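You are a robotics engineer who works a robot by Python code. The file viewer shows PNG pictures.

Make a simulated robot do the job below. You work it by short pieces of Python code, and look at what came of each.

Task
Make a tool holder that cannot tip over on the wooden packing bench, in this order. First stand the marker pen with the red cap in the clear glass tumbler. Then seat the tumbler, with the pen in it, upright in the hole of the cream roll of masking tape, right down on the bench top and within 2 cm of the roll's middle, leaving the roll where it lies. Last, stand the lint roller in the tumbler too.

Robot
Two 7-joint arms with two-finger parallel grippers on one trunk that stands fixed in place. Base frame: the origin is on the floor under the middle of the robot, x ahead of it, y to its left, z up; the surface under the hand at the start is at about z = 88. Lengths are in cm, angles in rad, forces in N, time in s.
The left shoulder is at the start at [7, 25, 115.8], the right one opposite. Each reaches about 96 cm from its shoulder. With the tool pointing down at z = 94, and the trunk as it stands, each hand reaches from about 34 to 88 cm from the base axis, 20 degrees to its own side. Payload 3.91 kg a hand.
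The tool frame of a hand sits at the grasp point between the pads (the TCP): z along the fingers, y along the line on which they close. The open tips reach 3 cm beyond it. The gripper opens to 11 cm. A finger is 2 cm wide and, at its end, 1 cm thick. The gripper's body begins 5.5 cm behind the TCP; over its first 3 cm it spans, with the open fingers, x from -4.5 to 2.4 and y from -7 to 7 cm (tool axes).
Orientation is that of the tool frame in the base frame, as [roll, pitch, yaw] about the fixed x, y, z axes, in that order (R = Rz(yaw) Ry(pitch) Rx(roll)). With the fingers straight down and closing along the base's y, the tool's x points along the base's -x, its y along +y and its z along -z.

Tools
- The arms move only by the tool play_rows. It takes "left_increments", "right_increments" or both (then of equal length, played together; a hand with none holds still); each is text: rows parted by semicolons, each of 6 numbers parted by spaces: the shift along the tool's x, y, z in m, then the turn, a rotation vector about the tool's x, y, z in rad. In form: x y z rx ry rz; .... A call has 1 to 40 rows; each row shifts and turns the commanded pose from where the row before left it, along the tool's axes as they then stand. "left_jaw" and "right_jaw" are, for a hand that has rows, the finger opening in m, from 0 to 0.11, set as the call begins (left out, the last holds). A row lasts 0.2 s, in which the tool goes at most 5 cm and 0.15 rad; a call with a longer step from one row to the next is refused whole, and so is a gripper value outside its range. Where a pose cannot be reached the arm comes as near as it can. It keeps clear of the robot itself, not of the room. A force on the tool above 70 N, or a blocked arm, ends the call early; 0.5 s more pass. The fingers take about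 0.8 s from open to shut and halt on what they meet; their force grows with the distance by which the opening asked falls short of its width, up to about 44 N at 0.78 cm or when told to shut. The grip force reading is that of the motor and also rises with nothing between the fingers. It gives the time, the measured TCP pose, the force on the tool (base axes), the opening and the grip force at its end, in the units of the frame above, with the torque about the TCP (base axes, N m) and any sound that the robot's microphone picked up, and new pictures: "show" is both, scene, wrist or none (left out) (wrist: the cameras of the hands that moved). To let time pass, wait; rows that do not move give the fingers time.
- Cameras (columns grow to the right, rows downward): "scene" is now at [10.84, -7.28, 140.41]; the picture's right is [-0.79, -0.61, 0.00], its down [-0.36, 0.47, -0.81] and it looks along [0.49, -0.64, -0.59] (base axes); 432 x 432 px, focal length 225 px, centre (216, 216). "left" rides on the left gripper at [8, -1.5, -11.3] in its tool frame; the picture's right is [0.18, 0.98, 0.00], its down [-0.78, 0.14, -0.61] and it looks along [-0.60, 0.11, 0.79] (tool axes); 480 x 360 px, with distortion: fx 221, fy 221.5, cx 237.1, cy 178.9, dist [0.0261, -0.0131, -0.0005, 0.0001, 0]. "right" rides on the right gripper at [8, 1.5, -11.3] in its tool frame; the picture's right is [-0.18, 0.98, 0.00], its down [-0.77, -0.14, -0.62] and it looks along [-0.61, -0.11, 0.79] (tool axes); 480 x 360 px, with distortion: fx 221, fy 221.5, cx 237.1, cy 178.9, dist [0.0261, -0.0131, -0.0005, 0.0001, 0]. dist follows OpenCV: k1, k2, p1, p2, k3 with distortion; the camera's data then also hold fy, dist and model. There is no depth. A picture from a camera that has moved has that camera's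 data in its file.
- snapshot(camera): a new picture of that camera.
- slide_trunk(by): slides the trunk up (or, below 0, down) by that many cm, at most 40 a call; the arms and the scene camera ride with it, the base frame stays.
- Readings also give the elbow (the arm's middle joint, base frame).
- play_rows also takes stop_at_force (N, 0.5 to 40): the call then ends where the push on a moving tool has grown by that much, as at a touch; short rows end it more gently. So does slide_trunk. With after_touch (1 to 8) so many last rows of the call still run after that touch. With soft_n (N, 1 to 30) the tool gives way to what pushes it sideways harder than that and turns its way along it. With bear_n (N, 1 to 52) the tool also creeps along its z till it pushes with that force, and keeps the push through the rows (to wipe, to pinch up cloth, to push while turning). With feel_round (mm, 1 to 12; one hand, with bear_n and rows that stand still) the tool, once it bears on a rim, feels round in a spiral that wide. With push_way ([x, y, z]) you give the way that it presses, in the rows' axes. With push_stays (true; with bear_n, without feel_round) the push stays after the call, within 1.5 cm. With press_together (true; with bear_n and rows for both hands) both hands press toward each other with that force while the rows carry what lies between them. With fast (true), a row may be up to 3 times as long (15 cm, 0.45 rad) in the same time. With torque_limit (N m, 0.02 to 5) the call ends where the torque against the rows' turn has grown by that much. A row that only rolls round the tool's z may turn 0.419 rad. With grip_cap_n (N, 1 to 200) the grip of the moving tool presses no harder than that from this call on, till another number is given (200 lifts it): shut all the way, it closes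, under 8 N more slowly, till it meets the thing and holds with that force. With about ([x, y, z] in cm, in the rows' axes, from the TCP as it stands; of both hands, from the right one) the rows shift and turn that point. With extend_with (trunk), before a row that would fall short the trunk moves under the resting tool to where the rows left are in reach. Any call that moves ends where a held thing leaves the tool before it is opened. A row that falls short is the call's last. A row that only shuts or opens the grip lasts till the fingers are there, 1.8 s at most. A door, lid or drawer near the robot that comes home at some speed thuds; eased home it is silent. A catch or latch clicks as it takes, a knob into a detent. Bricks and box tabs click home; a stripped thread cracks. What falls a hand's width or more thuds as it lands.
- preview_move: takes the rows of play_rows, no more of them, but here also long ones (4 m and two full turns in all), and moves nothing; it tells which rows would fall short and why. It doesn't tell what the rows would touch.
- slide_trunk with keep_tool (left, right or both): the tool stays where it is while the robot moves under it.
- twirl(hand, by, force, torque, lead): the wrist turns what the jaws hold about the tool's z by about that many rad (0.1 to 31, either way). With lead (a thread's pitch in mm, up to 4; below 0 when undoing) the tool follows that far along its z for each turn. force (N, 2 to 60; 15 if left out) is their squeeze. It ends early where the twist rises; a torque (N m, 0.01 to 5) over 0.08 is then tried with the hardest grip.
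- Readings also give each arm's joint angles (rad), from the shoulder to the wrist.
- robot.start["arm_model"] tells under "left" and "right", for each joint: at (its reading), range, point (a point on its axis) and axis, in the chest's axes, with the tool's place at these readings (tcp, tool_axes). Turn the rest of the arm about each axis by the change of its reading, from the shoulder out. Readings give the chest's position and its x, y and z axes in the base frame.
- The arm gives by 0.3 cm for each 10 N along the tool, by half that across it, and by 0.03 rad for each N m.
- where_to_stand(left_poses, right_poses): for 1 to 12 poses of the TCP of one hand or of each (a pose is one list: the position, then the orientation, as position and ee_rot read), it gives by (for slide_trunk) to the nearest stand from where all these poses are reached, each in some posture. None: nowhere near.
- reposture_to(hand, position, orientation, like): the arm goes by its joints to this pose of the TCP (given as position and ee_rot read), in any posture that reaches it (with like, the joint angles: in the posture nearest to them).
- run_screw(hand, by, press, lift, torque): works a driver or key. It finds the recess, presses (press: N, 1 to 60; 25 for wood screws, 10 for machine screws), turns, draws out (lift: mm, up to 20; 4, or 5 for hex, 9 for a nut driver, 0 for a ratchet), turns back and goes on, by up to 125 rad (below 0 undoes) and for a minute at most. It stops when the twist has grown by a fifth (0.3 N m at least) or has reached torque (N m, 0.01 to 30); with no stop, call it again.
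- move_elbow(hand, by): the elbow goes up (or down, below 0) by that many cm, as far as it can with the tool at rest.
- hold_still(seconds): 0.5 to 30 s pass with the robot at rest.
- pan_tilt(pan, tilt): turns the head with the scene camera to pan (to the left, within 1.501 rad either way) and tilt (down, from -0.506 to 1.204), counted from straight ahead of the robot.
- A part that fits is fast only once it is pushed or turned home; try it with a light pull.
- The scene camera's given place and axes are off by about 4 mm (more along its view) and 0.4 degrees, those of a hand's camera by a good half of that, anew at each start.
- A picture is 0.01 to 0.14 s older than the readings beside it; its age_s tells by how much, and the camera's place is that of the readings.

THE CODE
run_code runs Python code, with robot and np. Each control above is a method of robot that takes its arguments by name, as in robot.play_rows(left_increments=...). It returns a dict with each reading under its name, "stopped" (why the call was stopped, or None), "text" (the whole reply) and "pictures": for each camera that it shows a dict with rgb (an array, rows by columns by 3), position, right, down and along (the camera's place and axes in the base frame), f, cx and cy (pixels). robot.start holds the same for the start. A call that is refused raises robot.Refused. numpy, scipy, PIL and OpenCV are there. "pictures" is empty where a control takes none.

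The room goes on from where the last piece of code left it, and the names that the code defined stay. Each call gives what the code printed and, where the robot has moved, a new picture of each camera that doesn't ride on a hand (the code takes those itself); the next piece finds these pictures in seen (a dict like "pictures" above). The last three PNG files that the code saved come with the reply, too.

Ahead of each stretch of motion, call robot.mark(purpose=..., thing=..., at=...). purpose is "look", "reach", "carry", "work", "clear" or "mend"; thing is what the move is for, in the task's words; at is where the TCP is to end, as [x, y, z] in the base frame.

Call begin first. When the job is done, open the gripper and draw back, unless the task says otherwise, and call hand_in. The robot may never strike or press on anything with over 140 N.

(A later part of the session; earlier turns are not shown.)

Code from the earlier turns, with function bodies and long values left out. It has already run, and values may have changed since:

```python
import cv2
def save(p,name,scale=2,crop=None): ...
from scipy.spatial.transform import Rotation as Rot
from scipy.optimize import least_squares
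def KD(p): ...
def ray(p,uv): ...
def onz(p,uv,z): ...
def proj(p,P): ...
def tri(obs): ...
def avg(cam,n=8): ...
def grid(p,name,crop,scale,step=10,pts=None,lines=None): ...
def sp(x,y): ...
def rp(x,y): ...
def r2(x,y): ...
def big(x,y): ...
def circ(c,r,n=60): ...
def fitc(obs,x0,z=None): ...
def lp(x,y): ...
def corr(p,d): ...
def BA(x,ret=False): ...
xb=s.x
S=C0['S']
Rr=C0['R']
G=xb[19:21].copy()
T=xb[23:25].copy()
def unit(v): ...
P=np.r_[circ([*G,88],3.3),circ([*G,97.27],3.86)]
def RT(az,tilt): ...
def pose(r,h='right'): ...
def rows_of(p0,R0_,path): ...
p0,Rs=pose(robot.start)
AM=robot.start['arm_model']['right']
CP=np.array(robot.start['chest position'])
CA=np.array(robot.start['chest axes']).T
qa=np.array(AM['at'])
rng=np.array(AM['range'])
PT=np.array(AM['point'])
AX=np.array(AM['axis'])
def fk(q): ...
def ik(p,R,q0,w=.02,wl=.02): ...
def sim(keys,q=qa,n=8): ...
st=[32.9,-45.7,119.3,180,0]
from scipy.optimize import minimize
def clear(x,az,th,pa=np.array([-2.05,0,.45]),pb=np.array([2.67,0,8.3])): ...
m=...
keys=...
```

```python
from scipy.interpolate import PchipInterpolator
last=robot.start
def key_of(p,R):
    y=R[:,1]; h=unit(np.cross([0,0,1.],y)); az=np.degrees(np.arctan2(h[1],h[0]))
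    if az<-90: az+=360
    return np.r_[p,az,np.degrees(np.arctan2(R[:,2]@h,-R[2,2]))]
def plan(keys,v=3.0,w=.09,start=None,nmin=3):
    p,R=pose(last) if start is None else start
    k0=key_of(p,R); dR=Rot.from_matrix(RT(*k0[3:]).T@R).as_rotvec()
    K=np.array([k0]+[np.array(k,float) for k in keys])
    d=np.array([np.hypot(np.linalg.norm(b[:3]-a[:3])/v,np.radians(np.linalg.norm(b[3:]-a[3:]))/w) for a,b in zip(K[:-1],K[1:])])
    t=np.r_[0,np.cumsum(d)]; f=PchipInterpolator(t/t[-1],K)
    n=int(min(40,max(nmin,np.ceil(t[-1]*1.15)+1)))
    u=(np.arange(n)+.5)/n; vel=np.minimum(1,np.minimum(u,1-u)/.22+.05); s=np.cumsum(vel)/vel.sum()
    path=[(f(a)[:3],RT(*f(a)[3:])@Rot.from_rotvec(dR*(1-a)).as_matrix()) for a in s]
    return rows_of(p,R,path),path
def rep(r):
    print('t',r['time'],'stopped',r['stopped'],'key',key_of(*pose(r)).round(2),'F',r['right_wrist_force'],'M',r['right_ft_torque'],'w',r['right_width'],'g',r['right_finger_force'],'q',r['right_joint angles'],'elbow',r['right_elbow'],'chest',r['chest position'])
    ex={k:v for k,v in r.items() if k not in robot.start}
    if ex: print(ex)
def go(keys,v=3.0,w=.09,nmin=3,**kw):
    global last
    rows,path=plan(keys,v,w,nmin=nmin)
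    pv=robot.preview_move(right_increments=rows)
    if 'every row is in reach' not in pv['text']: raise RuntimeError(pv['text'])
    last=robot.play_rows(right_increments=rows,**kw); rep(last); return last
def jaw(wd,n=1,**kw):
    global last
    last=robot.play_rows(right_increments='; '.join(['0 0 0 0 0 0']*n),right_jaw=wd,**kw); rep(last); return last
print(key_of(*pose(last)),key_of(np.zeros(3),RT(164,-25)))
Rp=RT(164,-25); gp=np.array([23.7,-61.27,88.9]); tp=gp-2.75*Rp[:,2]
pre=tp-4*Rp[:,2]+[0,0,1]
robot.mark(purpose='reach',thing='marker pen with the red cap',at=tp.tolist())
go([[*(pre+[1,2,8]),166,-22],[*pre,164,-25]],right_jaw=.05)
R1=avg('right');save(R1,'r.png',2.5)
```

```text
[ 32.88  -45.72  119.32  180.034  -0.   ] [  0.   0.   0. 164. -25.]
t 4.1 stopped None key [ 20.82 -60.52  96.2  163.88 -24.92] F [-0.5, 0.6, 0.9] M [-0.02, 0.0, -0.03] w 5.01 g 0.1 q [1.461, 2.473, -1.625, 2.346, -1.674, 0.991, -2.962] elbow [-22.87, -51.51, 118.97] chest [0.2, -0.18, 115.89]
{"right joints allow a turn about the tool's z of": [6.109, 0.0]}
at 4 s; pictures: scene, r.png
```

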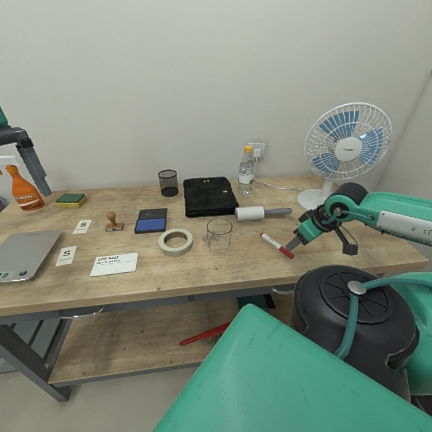

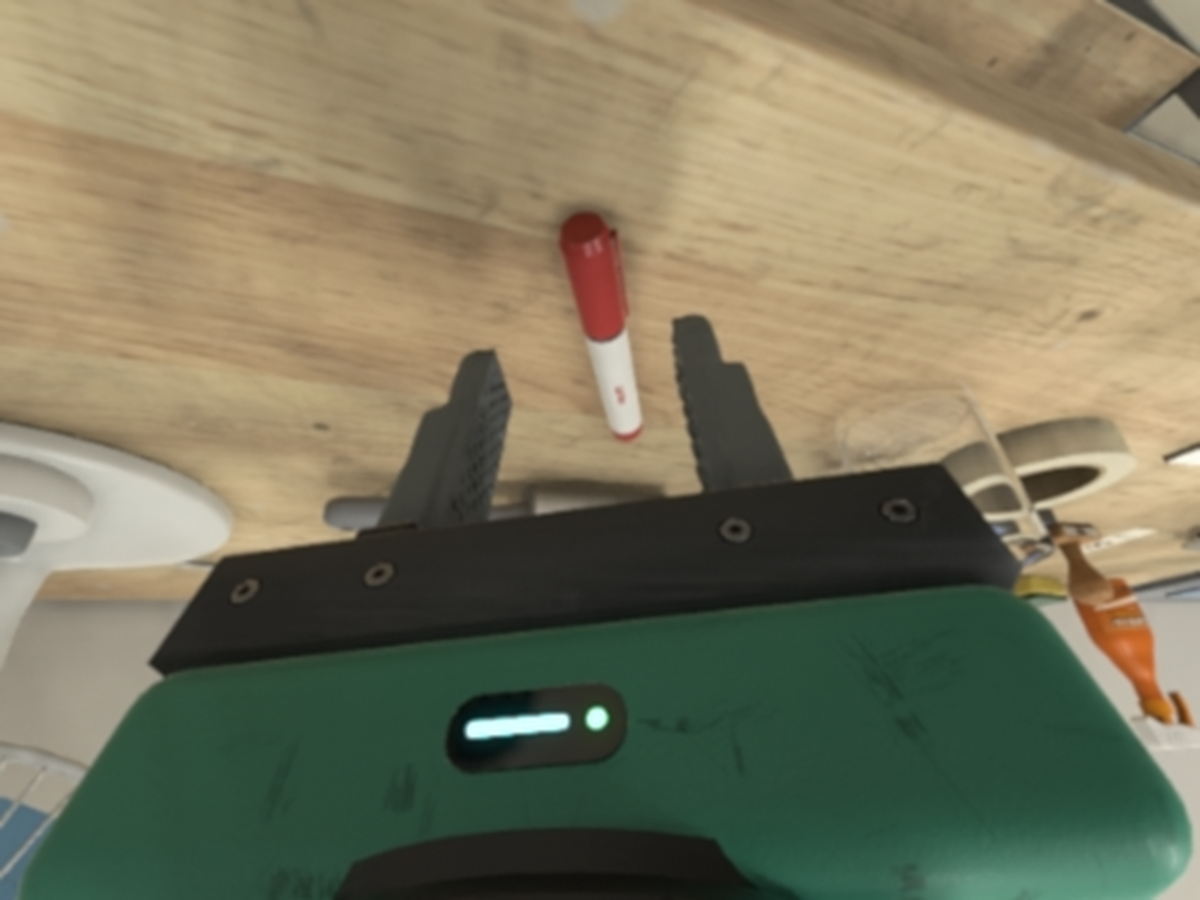

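```python
dRc=xb[6:12];dSc=xb[:6]
R1c=corr(R1,dRc);S1=corr(avg('scene'),dSc)
print('cap end',onz(R1c,big(583,228),88.95),'junction top',onz(R1c,big(607,340),89.85),'tail top',onz(R1c,big(629,441),89.7))
print('knot',tri([(R1c,big(321,427)),(Rr,r2(150,377)),(S,sp(1178,234))]))
print('junction',tri([(R1c,big(607,340)),(Rr,r2(655,228))]))
print('label',tri([(R1c,big(620,395)),(Rr,r2(684,402))]))
grid(R1c,'r.png',(170,70,320,200),7)
P=np.r_[circ([*G,88],3.25),circ([*T,88],5.63),circ([*T,90.4],5.63),circ([*T,90.4],3.85)]
grid(R1c,'r2.png',(320,140,470,240),8,pts=proj(R1c,P))
grid(S1,'s.png',(220,180,380,280),7)
```

```text
cap end [ 21.237 -60.532  88.95 ] junction top [ 25.681 -61.766  89.85 ] tail top [ 34.096 -64.26   89.7  ]
knot (array([ 26.876, -78.619,  87.931]), [array([0.1, 0. ]), array([-0. ,  0.1]), array([0., 0.])])
junction (array([ 25.972, -61.846,  89.593]), [array([ 0.3, -0.2]), array([-0.2,  0. ])])
label (array([ 29.937, -62.994,  89.57 ]), [array([ 0., -0.]), array([-0.,  0.])])
at 4 s; pictures: r.png, r2.png, s.png
```

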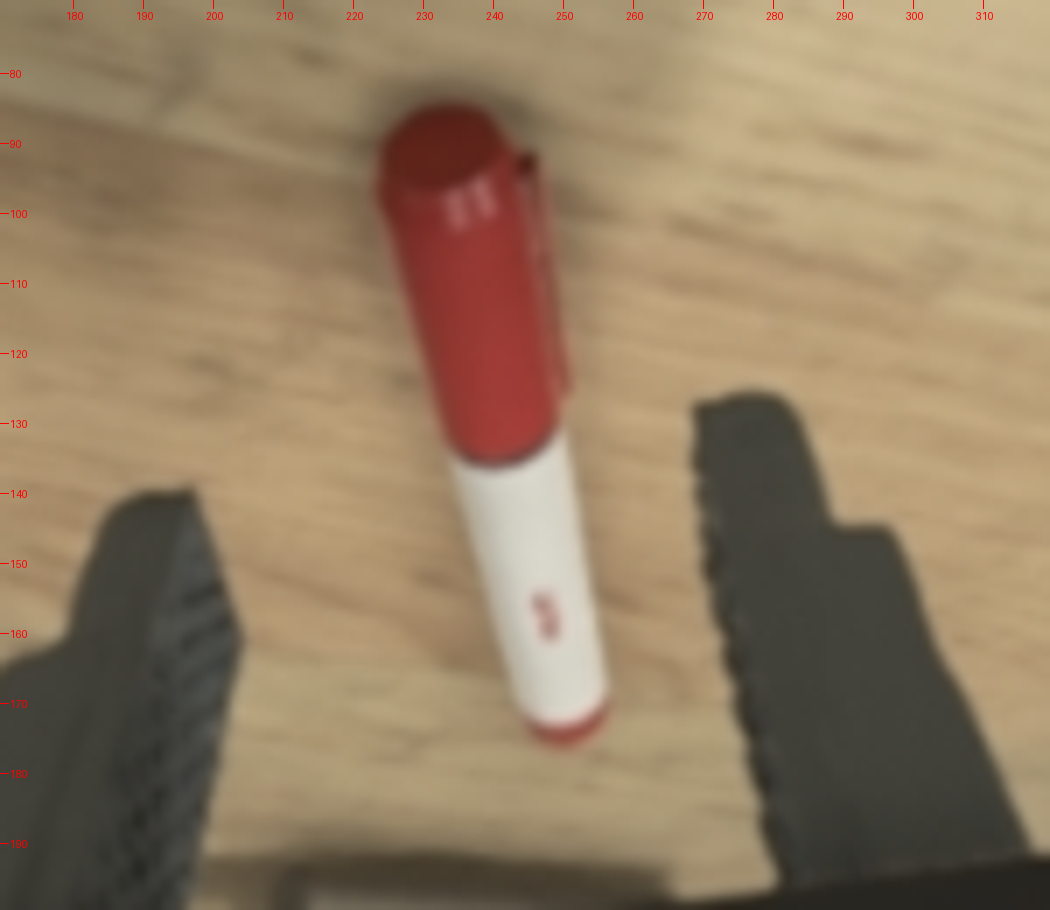

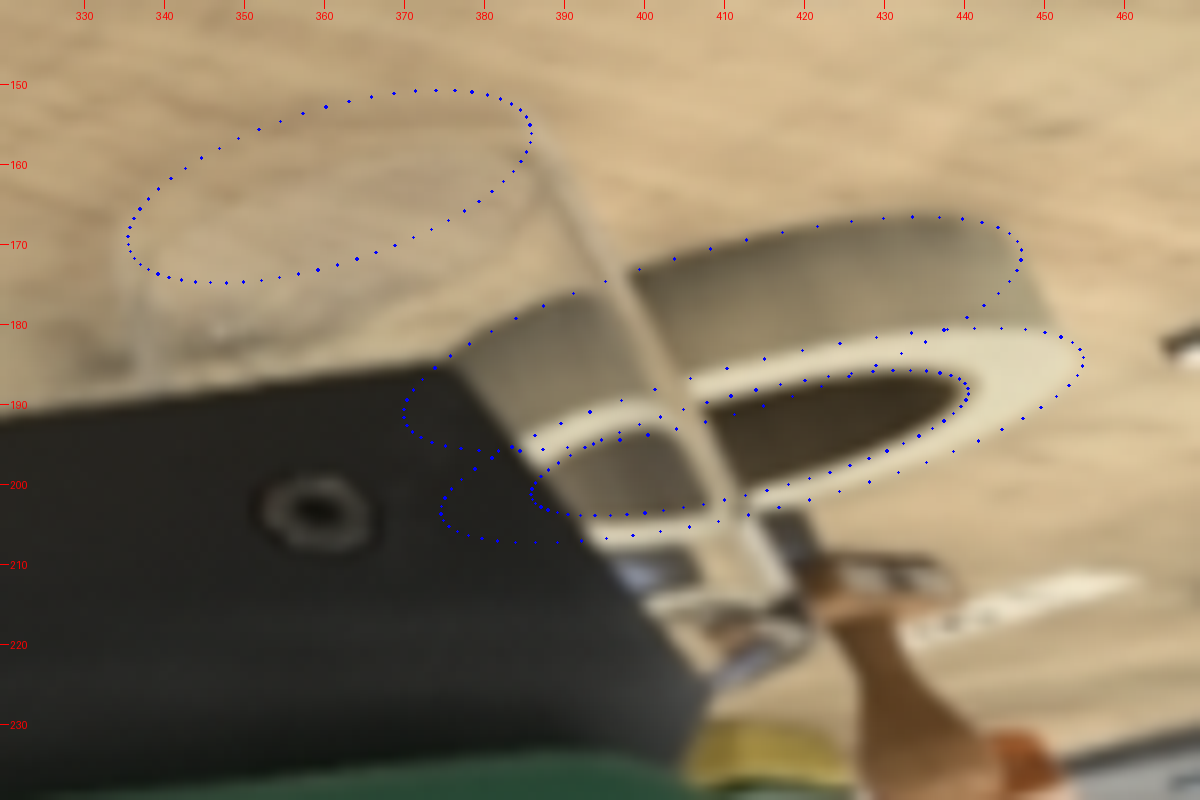

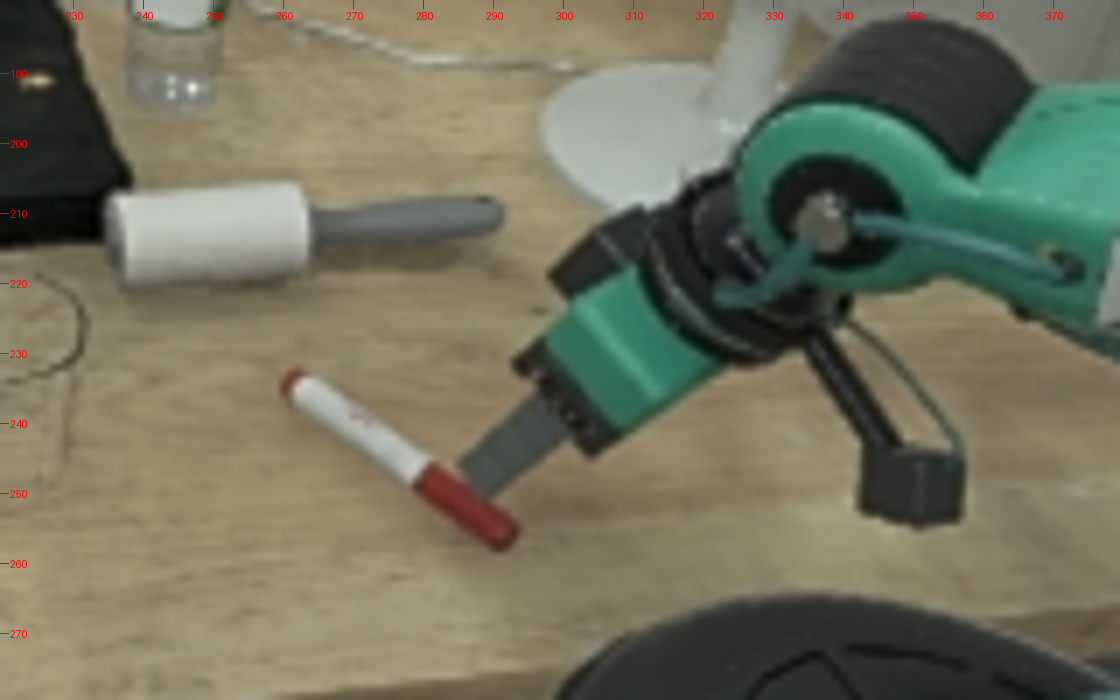

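```python
gp=np.array([23.75,-61.2,88.83]); tp=gp-2.75*Rp[:,2]
robot.mark(purpose='reach',thing='marker pen with the red cap',at=tp.tolist())
r=go([[*tp,163.8,-25]],v=.7,stop_at_force=5)
if r['stopped'] is None:
    jaw(0,grip_cap_n=22)
R2=corr(avg('right'),dRc);grid(R2,'r.png',(150,70,330,220),6)
```

```text
t 6.9 stopped None key [ 22.79 -60.86  91.39 163.88 -24.92] F [-0.5, -0.1, 0.6] M [0.02, 0.01, -0.02] w 5.01 g 0.1 q [1.414, 2.377, -1.754, 2.307, -1.808, 0.855, -2.864] elbow [-20.02, -53.99, 119.54] chest [0.27, -0.29, 115.64]
{"right joints allow a turn about the tool's z of": [6.109, -0.175]}
t 8.8 stopped None key [ 22.79 -60.8   91.39 163.94 -24.81] F [0.6, -1.1, 1.5] M [-0.01, -0.03, -0.01] w 1.9 g 21.4 q [1.41, 2.379, -1.752, 2.307, -1.805, 0.855, -2.866] elbow [-20.38, -54.06, 120.07] chest [0.25, -0.29, 115.66]
{'left_mean force': [0.04, -0.14, 0.15], 'right_mean force': [-0.08, 0.06, 0.01], "right joints allow a turn about the tool's z of": [6.109, -0.175]}
at 9 s; pictures: scene, r.png
```

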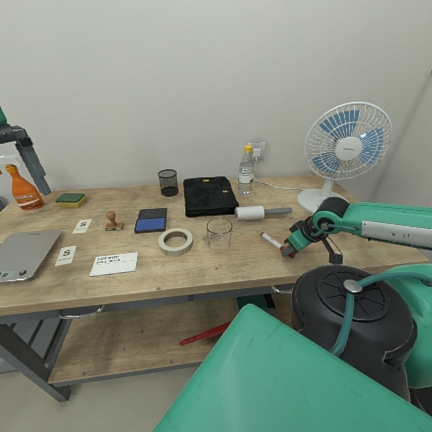

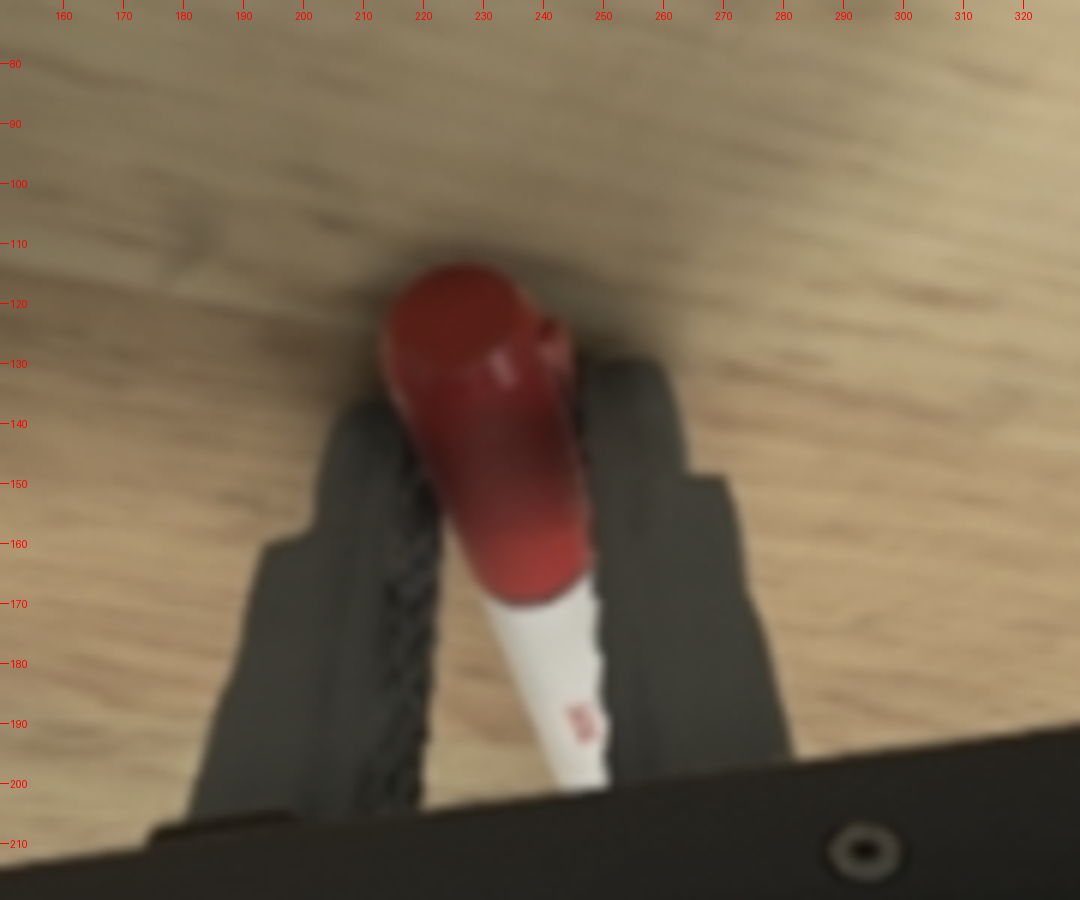

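```python
p,R=pose(last)
tail_t=R.T@(np.array([34.38,-64.33,88.78])-p); cap_t=R.T@(np.array([21.27,-60.54,88.87])-p); print(tail_t,cap_t)
tail_t[1]=cap_t[1]=-0.05
def hv(az): a=np.radians(az); return np.array([np.cos(a),np.sin(a),0])
def K(pt,loc,az,tilt): return [*(np.array(pt,float)-RT(az,tilt)@loc),az,tilt]
AZ=105
G3=np.r_[G,0];T3=np.r_[T,0];Z=np.array([0,0,1.])
k_in=K(G3-1.2*hv(AZ)+.7*hv(AZ+90)+89.5*Z,tail_t,AZ,45)
k_pre=K(G3+.4*hv(AZ+90)+99.5*Z,tail_t,AZ,45)
keys=[K([34.6,-64.1,93],tail_t,163,-22),K([38,-58,101],tail_t,138,12),K([41.8,-51.2,101.5],tail_t,110,41),k_pre]
rows,path=plan(keys)
for p_,R_ in path: print(p_.round(1),(p_+R_@tail_t).round(1))
robot.mark(purpose='carry',thing='marker pen with the red cap',at=list(map(float,k_in[:3])))
go(keys)
R3=corr(avg('right'),dRc);S3=corr(avg('scene'),dSc)
p,R=pose(last);pen=np.array([p+R@(cap_t+(tail_t-cap_t)*s) for s in np.linspace(0,1,14)])
P=np.r_[circ([*G,88],3.25),circ([*G,97.27],3.86),circ([*T,90.4],5.63),circ([*T,90.4],3.85),pen]
grid(R3,'r.png',(60,40,360,260),4,20,pts=proj(R3,P));grid(S3,'s.png',(150,150,300,270),7,pts=proj(S3,pen))
```

```text
[-9.901 -0.187  7.452] [ 2.448 -0.172  1.644]
[ 22.8 -60.8  91.8] [ 34.4 -64.2  89.2]
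[ 22.9 -60.8  92.7] [ 34.4 -64.2  90. ]
[ 23.  -60.7  94.2] [ 34.5 -64.2  91.3]
[ 23.1 -60.6  95.9] [ 34.6 -64.1  92.7]
[ 23.4 -60.4  97.5] [ 34.7 -64.   94. ]
[ 23.9 -59.9  99.4] [ 35.  -63.7  95.4]
[ 24.6 -59.2 101.2] [ 35.3 -63.3  96.6]
[ 25.4 -58.3 102.9] [ 35.7 -62.8  97.6]
[ 26.3 -57.4 104.5] [ 36.1 -62.2  98.5]
[ 27.3 -56.4 105.9] [ 36.5 -61.5  99.3]
[ 28.4 -55.4 107.2] [ 36.9 -60.7  99.9]
[ 29.4 -54.4 108.3] [ 37.2 -59.9 100.3]
[ 30.5 -53.6 109.2] [ 37.6 -59.1 100.7]
[ 31.5 -52.8 110. ] [ 37.9 -58.3 100.9]
[ 32.5 -52.2 110.6] [ 38.2 -57.7 101.1]
[ 33.6 -51.6 111.2] [ 38.5 -56.9 101.2]
[ 34.8 -51.  111.8] [ 39.  -56.1 101.3]
[ 36.  -50.4 112.3] [ 39.5 -55.2 101.4]
[ 37.2 -49.9 112.7] [ 40.1 -54.3 101.5]
[ 38.4 -49.4 113.1] [ 40.6 -53.4 101.6]
[ 39.4 -49.1 113.4] [ 41.1 -52.6 101.6]
[ 40.3 -48.8 113.6] [ 41.5 -51.8 101.6]
[ 40.9 -48.8 113.6] [ 41.8 -51.3 101.5]
[ 41.2 -48.8 113.3] [ 41.9 -51.  101.1]
[ 41.4 -48.9 112.5] [ 42.  -50.8 100.3]
[ 41.6 -49.  112. ] [ 42.  -50.7  99.7]
[ 41.6 -49.  111.8] [ 42.  -50.7  99.5]
t 11.1 stopped stopped in row 9 (right hand): the held thing left the tool; the commanded pose is now the measured one key [ 25.39 -58.28 103.1  156.6  -11.57] F [-0.6, 0.4, 0.1] M [0.03, -0.03, -0.03] w 0.02 g 34.3 q [1.274, 2.251, -1.237, 2.299, -1.463, 1.34, -2.646] elbow [-15.61, -57.57, 123.23] chest [0.25, -0.3, 115.66]
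{"right joints allow a turn about the tool's z of": [5.934, -0.349], 'stopped in row 9 (right hand)': 'the held thing left the tool; the commanded pose is now the measured one'}
at 11 s; pictures: scene, r.png, s.png
```

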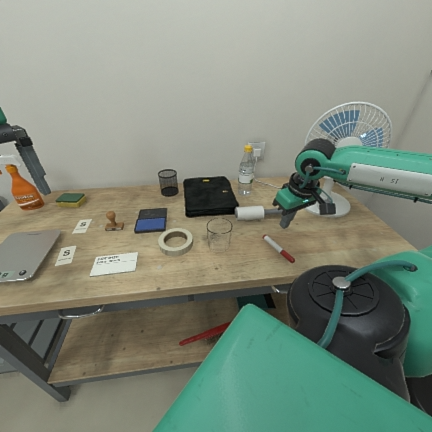

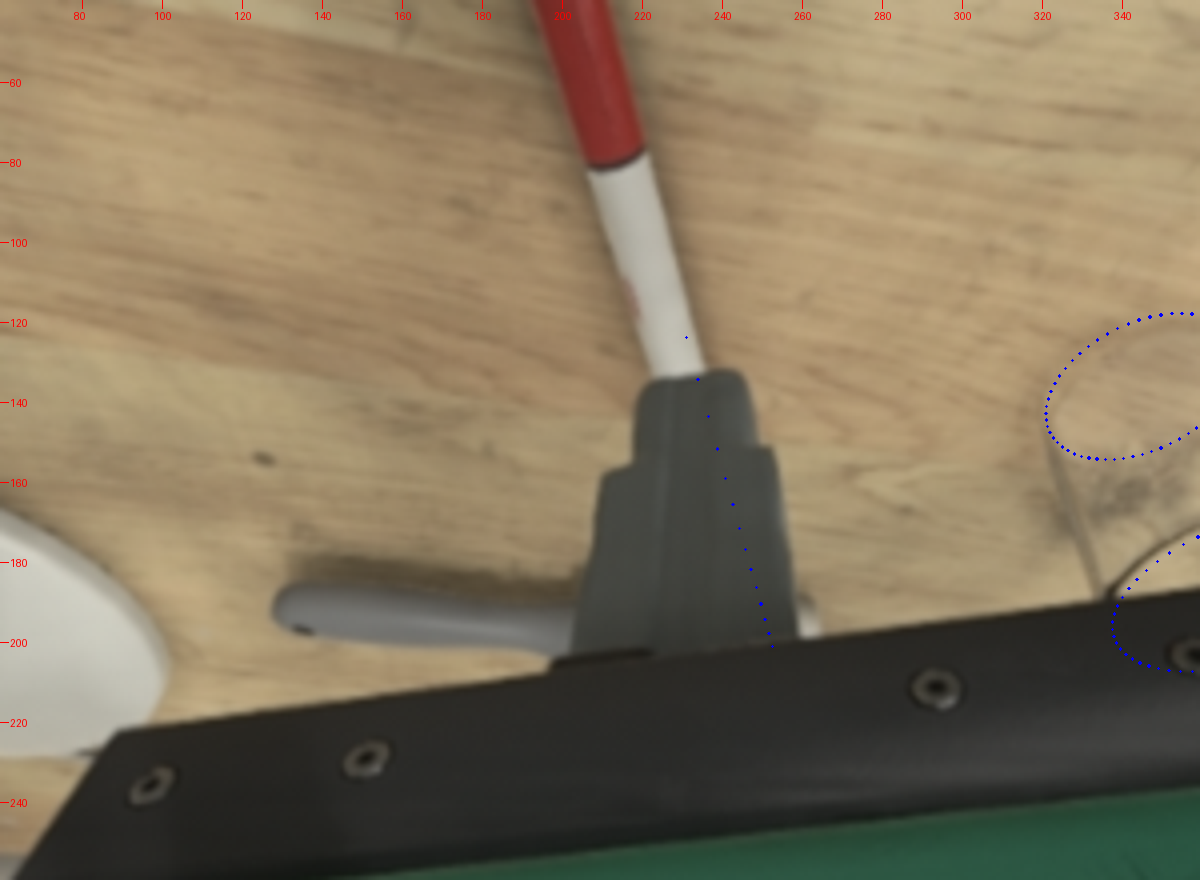

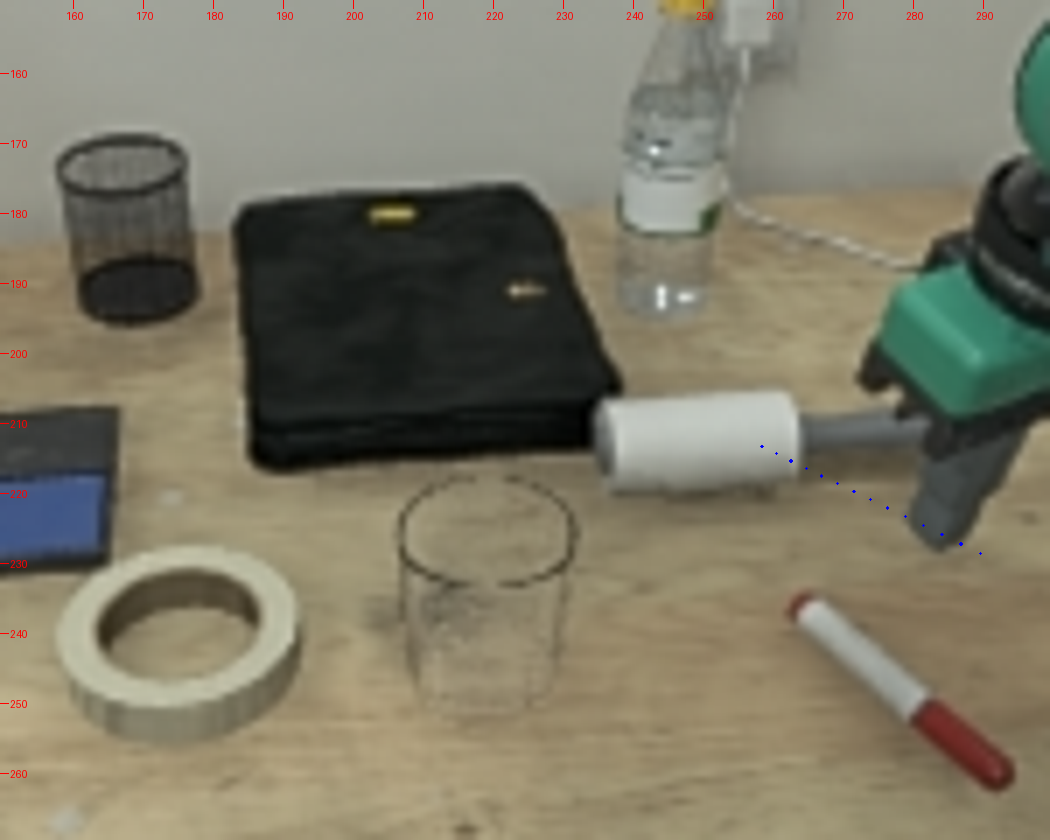

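```python
print(last['text'])
def tool_pt(pic,ps,uv,y):
    p,R=ps;o,d=ray(pic,uv);o=R.T@(o-p);d=R.T@d;return o+d*(y-o[1])/d[1]
ps1=(np.array([20.82,-60.52,96.2]),RT(163.88,-24.92))
print([tool_pt(R1c,ps1,uv,-2.5) for uv in [(197,139.3),(204.3,160.5)]])
print([tool_pt(Rr,pose(robot.start),big(*uv),y) for uv,y in [((399,367),-5.5),((420,420),-5.5),((781,301),5.5),((780,360),5.5)]])
grid(R3,'r.png',(150,0,300,160),7)
p,R=ps1
grid(R1c,'r2.png',(170,100,320,200),7,pts=proj(R1c,[p+R@np.array([x,y,z]) for x in(-1,1) for y in(-2.5,2.5) for z in (0,1,2,3)]))
```

```text
time: 11.1
left_position: [49.33, -8.61, 125.97]
left_ee_rot: [3.14, -0.002, -3.14]
left_wrist_force: [0.1, -0.3, -0.4]
left_ft_torque: [0.0, -0.06, 0.03]
left_width: 10.99
left_finger_force: 0.1
left_joint angles: [1.885, 0.038, -1.168, 1.412, 1.845, -2.012, 1.501]
left_elbow: [44.65, 24.49, 129.1]
right_position: [25.39, -58.28, 103.1]
right_ee_rot: [3.141, 0.202, 2.733]
right_wrist_force: [-0.6, 0.4, 0.1]
right_ft_torque: [0.03, -0.03, -0.03]
right_width: 0.02
right_finger_force: 34.3
right_joint angles: [1.274, 2.251, -1.237, 2.299, -1.463, 1.34, -2.646]
right_elbow: [-15.61, -57.57, 123.23]
right joints allow a turn about the tool's z of: [5.934, -0.349]
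trunk travel left (down, up): [-59.2, 34.8]
chest position: [0.25, -0.3, 115.66]
chest axes: [[1.0, 0.0, -0.0019], [0.0, 1.0, 0.0021], [0.0019, -0.0021, 1.0]]
head pan, tilt: [-0.911, 0.628]
stopped in row 9 (right hand): the held thing left the tool; the commanded pose is now the measured one
[array([ 1.394, -2.5  ,  1.872]), array([-0.404, -2.5  ,  1.982])]
[array([ 1.079, -5.5  ,  2.449]), array([-0.677, -5.5  ,  2.268]), array([0.747, 5.5  , 3.339]), array([-1.098,  5.5  ,  3.247])]
at 11 s; pictures: r.png, r2.png
```

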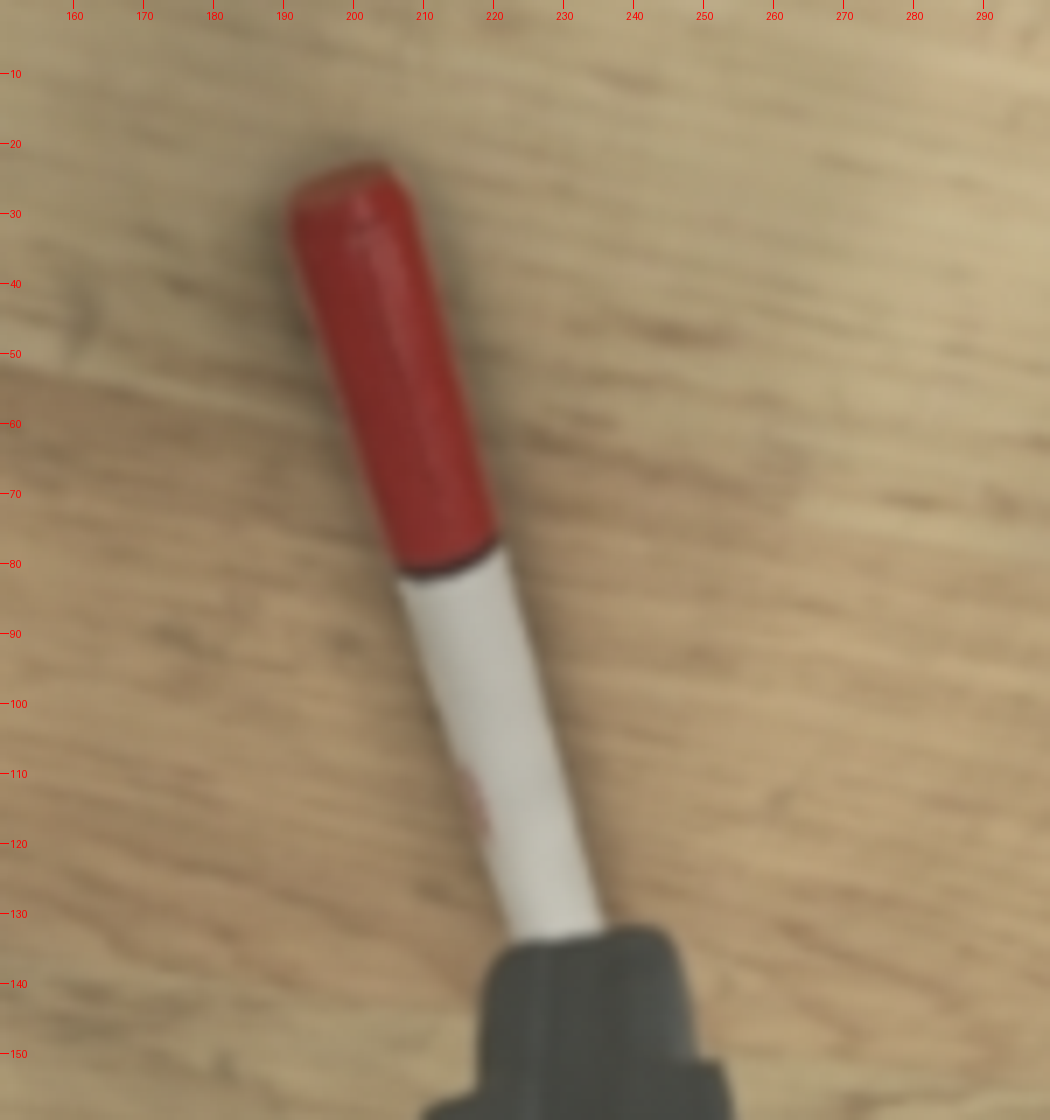

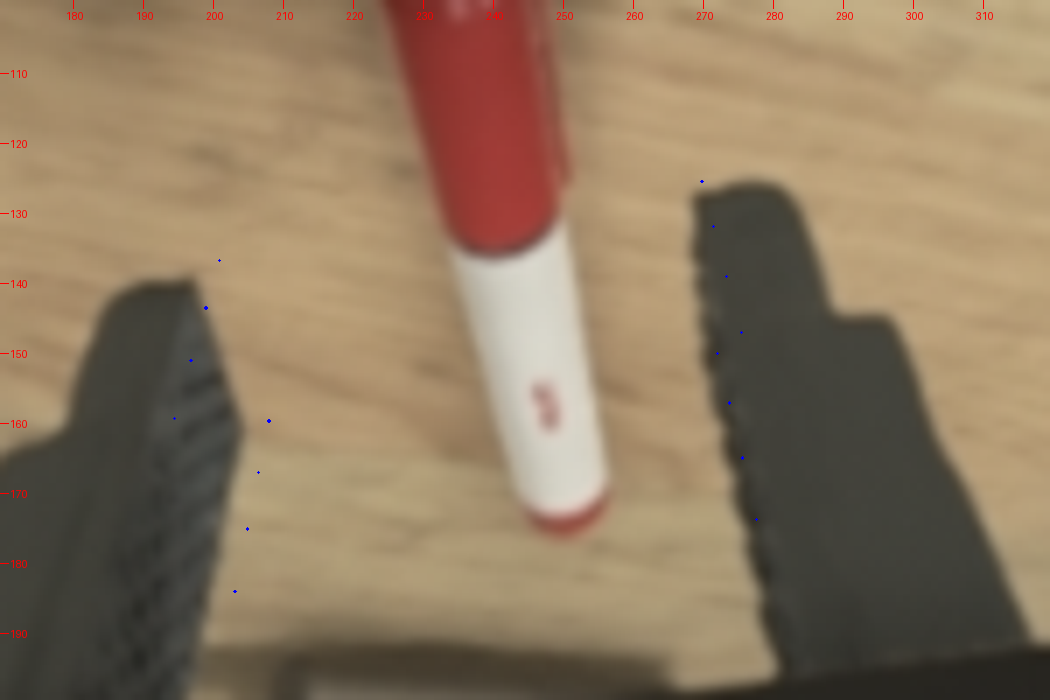

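```python
Rx=corr(avg('right',20),dRc)
q=dict(Rx);g=Rx['rgb'].astype(float).mean(2);q['rgb']=np.dstack([np.clip((g-45)*4.5,0,255).astype(np.uint8)]*3)
grid(q,'r.png',(175,10,240,95),12)
def f3(x,y): return (x/7+150-.5,y/7-.5)
a=onz(Rx,f3(338,178),88.87);b=onz(Rx,f3(448,555),88.83);c=onz(Rx,f3(556,930),88.8)
u=unit(c-a);print(a,b,c,u,np.degrees(np.arctan2(-u[1],-u[0])),np.linalg.norm(b-a))
print('dia',np.linalg.norm(onz(Rx,f3(352,425),88.87)-onz(Rx,f3(464,398),88.87)),np.linalg.norm(onz(Rx,f3(420,655),88.83)-onz(Rx,f3(527,628),88.83)))
def f4(x,y): return (x/7+150-.5,y/7+150-.5)
print(onz(S3,f4(796,603),88.8),onz(S3,f4(1003,780),88.87))
```

```text
[ 20.289 -58.706  88.87 ] [ 24.907 -60.543  88.83 ] [ 31.646 -63.248  88.8  ] [ 0.928 -0.371 -0.006] 158.20295382016684 4.969389135944711
dia 1.665628199962407 1.7934011546020105
[ 33.132 -63.82   88.8  ] [ 20.484 -58.888  88.87 ]
at 11 s; pictures: r.png
```

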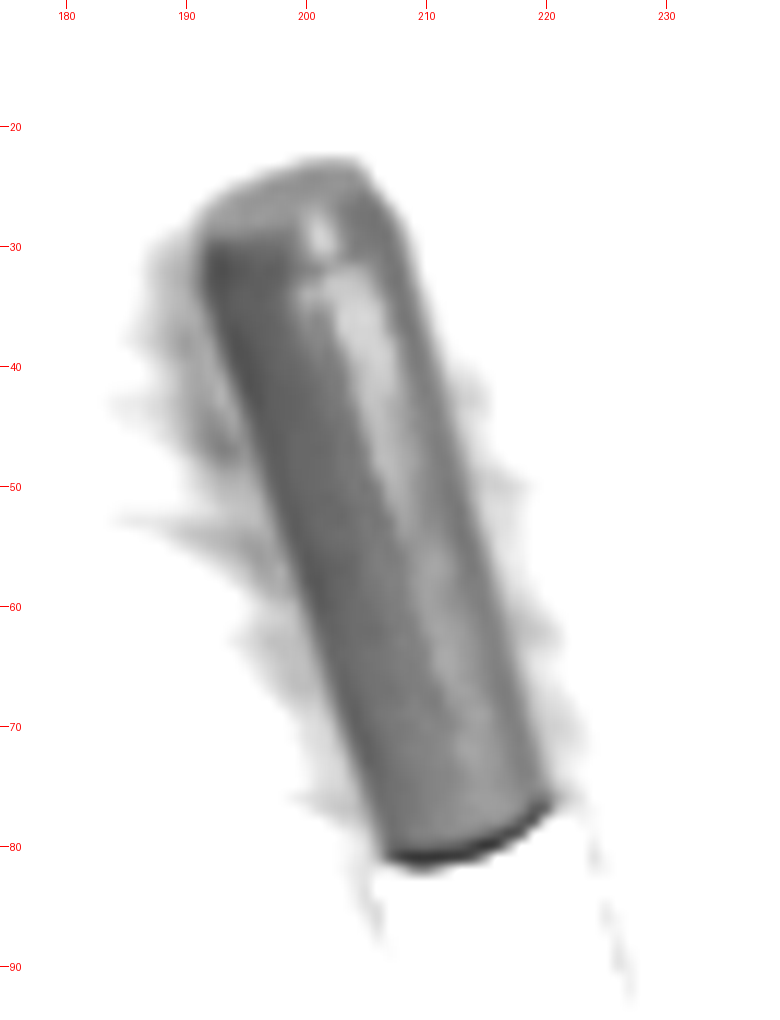

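```python
pen_a=np.array([20.35,-58.73,88.85]);pen_u=hv(158.2+180)
Rp=RT(158.2,-10); gp=pen_a+3.9*pen_u+.15*Rp[:,1]; tp=gp-2.16*Rp[:,2]; print(tp)
robot.mark(purpose='mend',thing='marker pen with the red cap',at=tp.tolist())
go([[*(tp-4*Rp[:,2]),158.2,-10],[*(tp-1.5*Rp[:,2]),158.2,-10]],v=1.8,right_jaw=.045)
r=go([[*tp,158.2,-10]],v=.4,stop_at_force=4)
R4=corr(avg('right'),dRc);grid(R4,'r.png',(150,50,330,220),6); ps4=pose(last)
```

```text
[ 23.679 -59.9    90.977]
t 13.2 stopped None key [ 23.37 -59.73  92.53 157.94  -9.97] F [0.0, 0.0, 0.2] M [0.01, 0.04, -0.03] w 4.46 g 0.0 q [1.258, 2.241, -1.571, 2.278, -1.665, 1.101, -2.69] elbow [-15.32, -57.63, 122.78] chest [0.29, -0.32, 115.59]
{"right joints allow a turn about the tool's z of": [5.76, -0.175]}
t 15.1 stopped stopped in row 6 (right hand): the force on the tool changed by as much as was asked; the commanded pose now lies on the row's line, as far along as the tool got key [ 23.72 -59.91  91.07 158.53  -9.74] F [-0.6, 0.0, 1.4] M [-0.04, 0.01, 0.0] w 4.45 g 0.0 q [1.25, 2.218, -1.606, 2.258, -1.689, 1.066, -2.688] elbow [-14.48, -57.84, 122.72] chest [0.17, -0.18, 115.66]
{"right joints allow a turn about the tool's z of": [5.76, -0.175], 'stopped in row 6 (right hand)': "the force on the tool changed by as much as was asked; the commanded pose now lies on the row's line, as far along as the tool got"}
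at 15 s; pictures: scene, r.png
```

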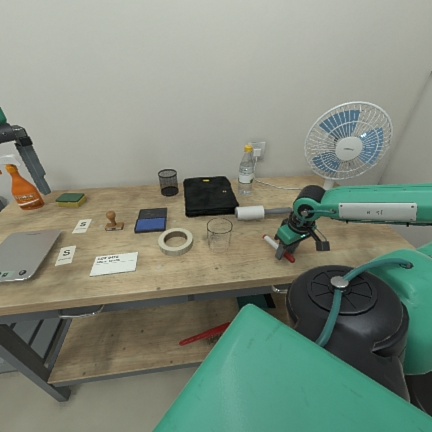

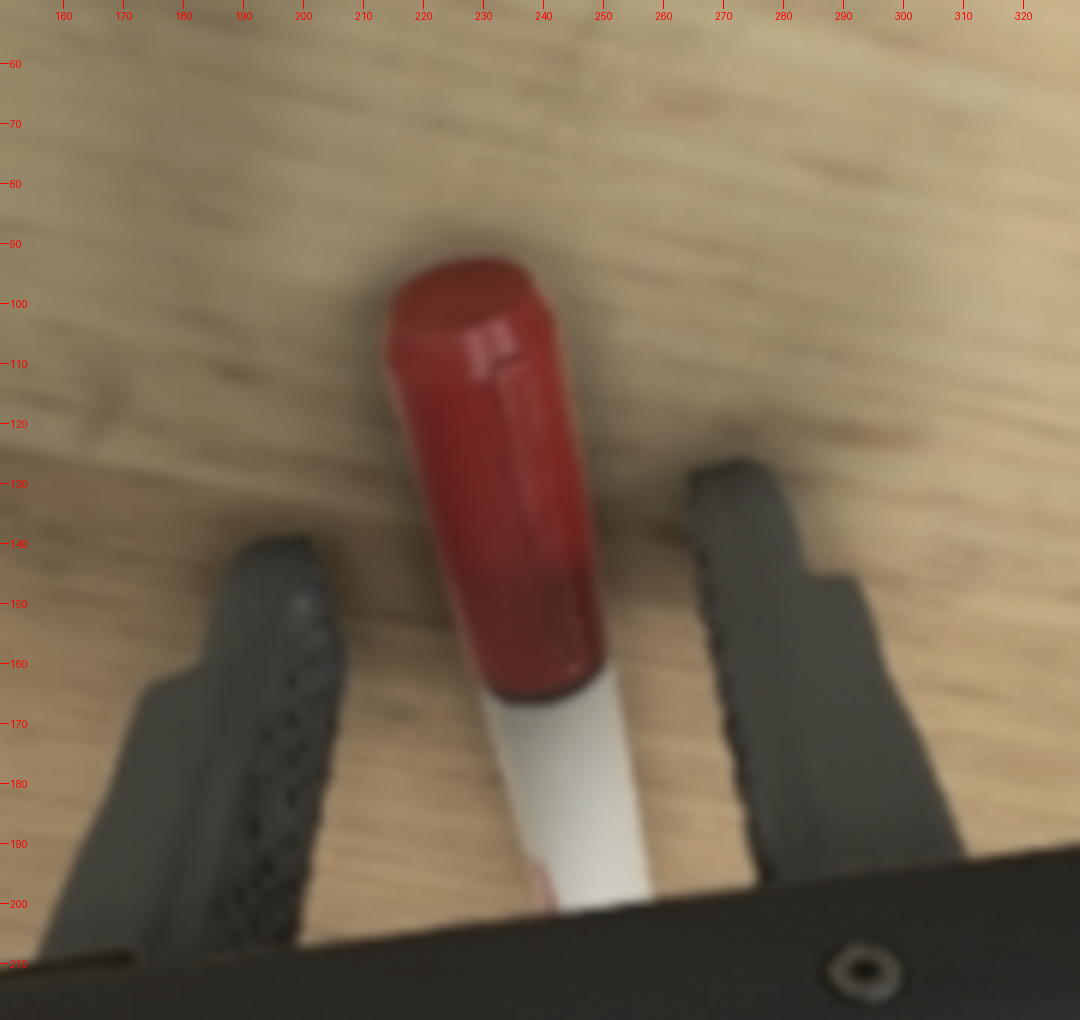

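```python
jaw(0,grip_cap_n=16)
R5=corr(avg('right'),dRc);grid(R5,'r.png',(150,50,330,220),6); ps5=pose(last)
```

```text
t 17.6 stopped None key [ 23.67 -59.9   91.08 158.62 -10.03] F [0.8, -0.6, 0.2] M [-0.03, -0.01, 0.0] w 1.68 g 12.6 q [1.248, 2.224, -1.607, 2.262, -1.688, 1.058, -2.691] elbow [-14.32, -57.97, 122.65] chest [0.17, -0.19, 115.67]
{'left_mean force': [-0.08, -0.05, 0.0], 'right_mean force': [-0.21, 0.07, 0.44], "right joints allow a turn about the tool's z of": [5.76, -0.175]}
at 18 s; pictures: scene, r.png
```

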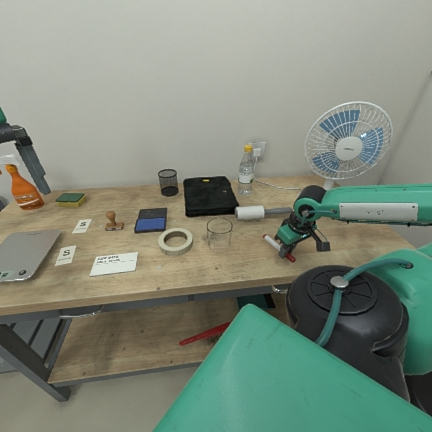

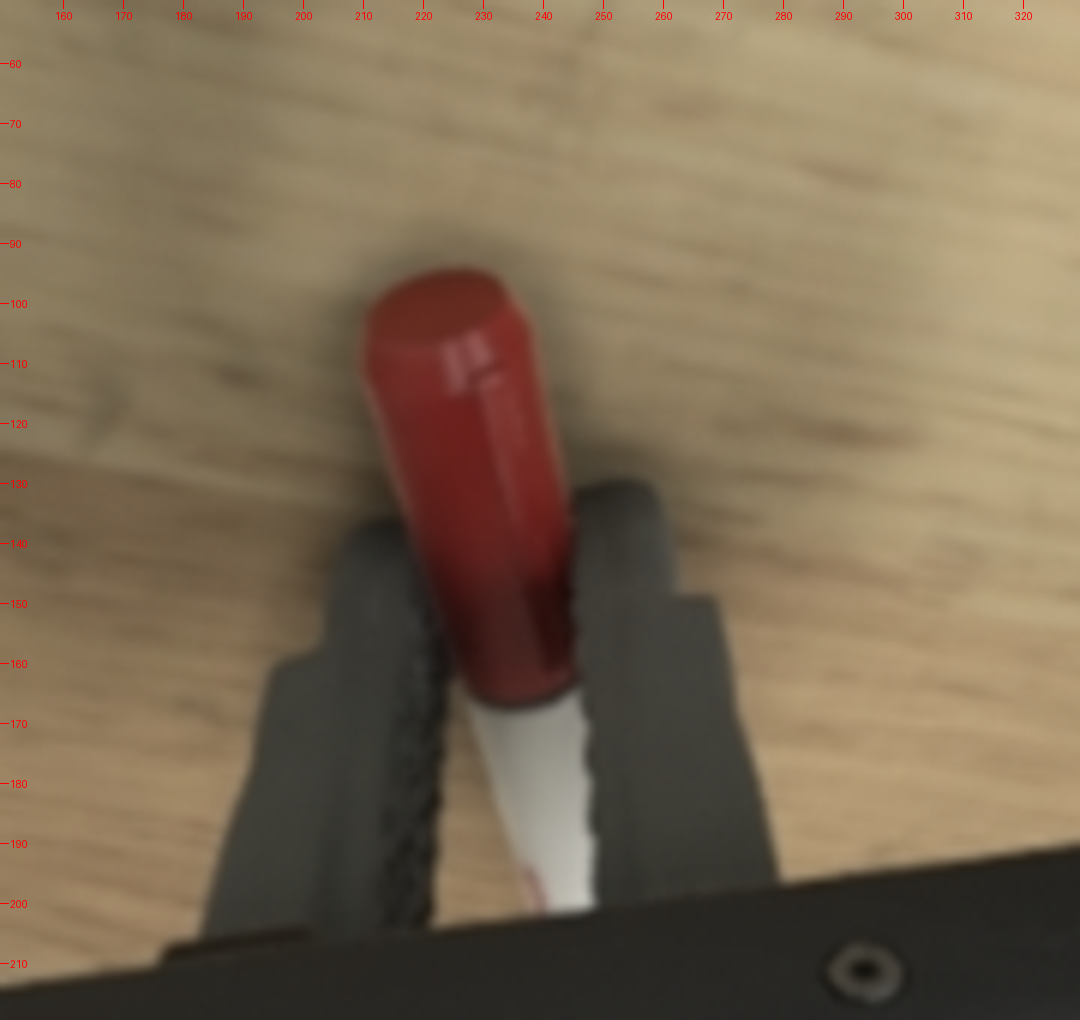

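```python
p,R=ps5
tail_t=R.T@(np.r_[(pen_a+13.65*pen_u)[:2],88.8]-p); cap_t=R.T@(pen_a-p); print(tail_t,cap_t)
tail_t[1]=cap_t[1]=-0.1
AZ=90
k_in=K(G3-1.3*hv(AZ)+.6*hv(AZ+90)+89.5*Z,tail_t,AZ,58)
k_pre=K(G3+.3*hv(AZ+90)+99.5*Z,tail_t,AZ,58)
t0=p+R@tail_t
robot.mark(purpose='carry',thing='marker pen with the red cap',at=list(map(float,k_in[:3])))
def redmask(pic):
    a=pic['rgb'].astype(float); return (a[...,0]>1.9*a[...,1])&(a[...,0]>35)
r=go([K(t0+3.5*Z,tail_t,158.3,-9)],v=1.2)
R6=corr(avg('right',3),dRc); m5=redmask(R5)[80:180,195:260];m6=redmask(R6)[80:180,195:260]
iou=(m5&m6).sum()/(m5|m6).sum();print('iou',iou)
if r['stopped'] is None and iou>.8 and abs(r['right_width']-1.68)<.1:
    keys=[K([34.2,-62.4,97],tail_t,153,1),K([38,-57.5,101],tail_t,126,28),K([41.8,-51.3,101.3],tail_t,95,54),k_pre]
    go(keys)
R6=corr(avg('right'),dRc);S6=corr(avg('scene'),dSc); ps6=pose(last)
p,R=pose(last);pen=np.array([p+R@(cap_t+(tail_t-cap_t)*s) for s in np.linspace(0,1,14)])
P=np.r_[circ([*G,88],3.25),circ([*G,97.27],3.86),circ([*T,90.4],5.63),circ([*T,90.4],3.85),pen]
grid(R6,'r.png',(60,40,360,260),4,20,pts=proj(R6,P));grid(S6,'s.png',(150,150,300,270),7,pts=proj(S6,pen))
```

```text
[-9.58  -0.227  4.009] [ 3.853 -0.126  1.583]
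t 19.1 stopped None key [ 23.65 -59.91  94.74 157.92  -9.28] F [-0.2, -0.3, -1.0] M [0.01, -0.03, 0.01] w 1.68 g 13.2 q [1.236, 2.246, -1.487, 2.269, -1.597, 1.152, -2.707] elbow [-15.05, -57.04, 123.5] chest [0.18, -0.19, 115.67]
{"right joints allow a turn about the tool's z of": [5.585, -0.175]}
iou 0.9746995572422518
t 24.8 stopped None key [ 42.4  -48.86 109.79  90.37  57.7 ] F [-0.2, -0.7, 0.1] M [0.01, -0.06, 0.03] w 1.68 g 13.1 q [1.002, 1.684, -0.948, 1.726, -0.497, 1.552, -1.497] elbow [5.08, -64.82, 118.22] chest [0.47, -0.24, 115.61]
{"right joints allow a turn about the tool's z of": [5.411, -1.396]}
at 25 s; pictures: scene, r.png, s.png
```

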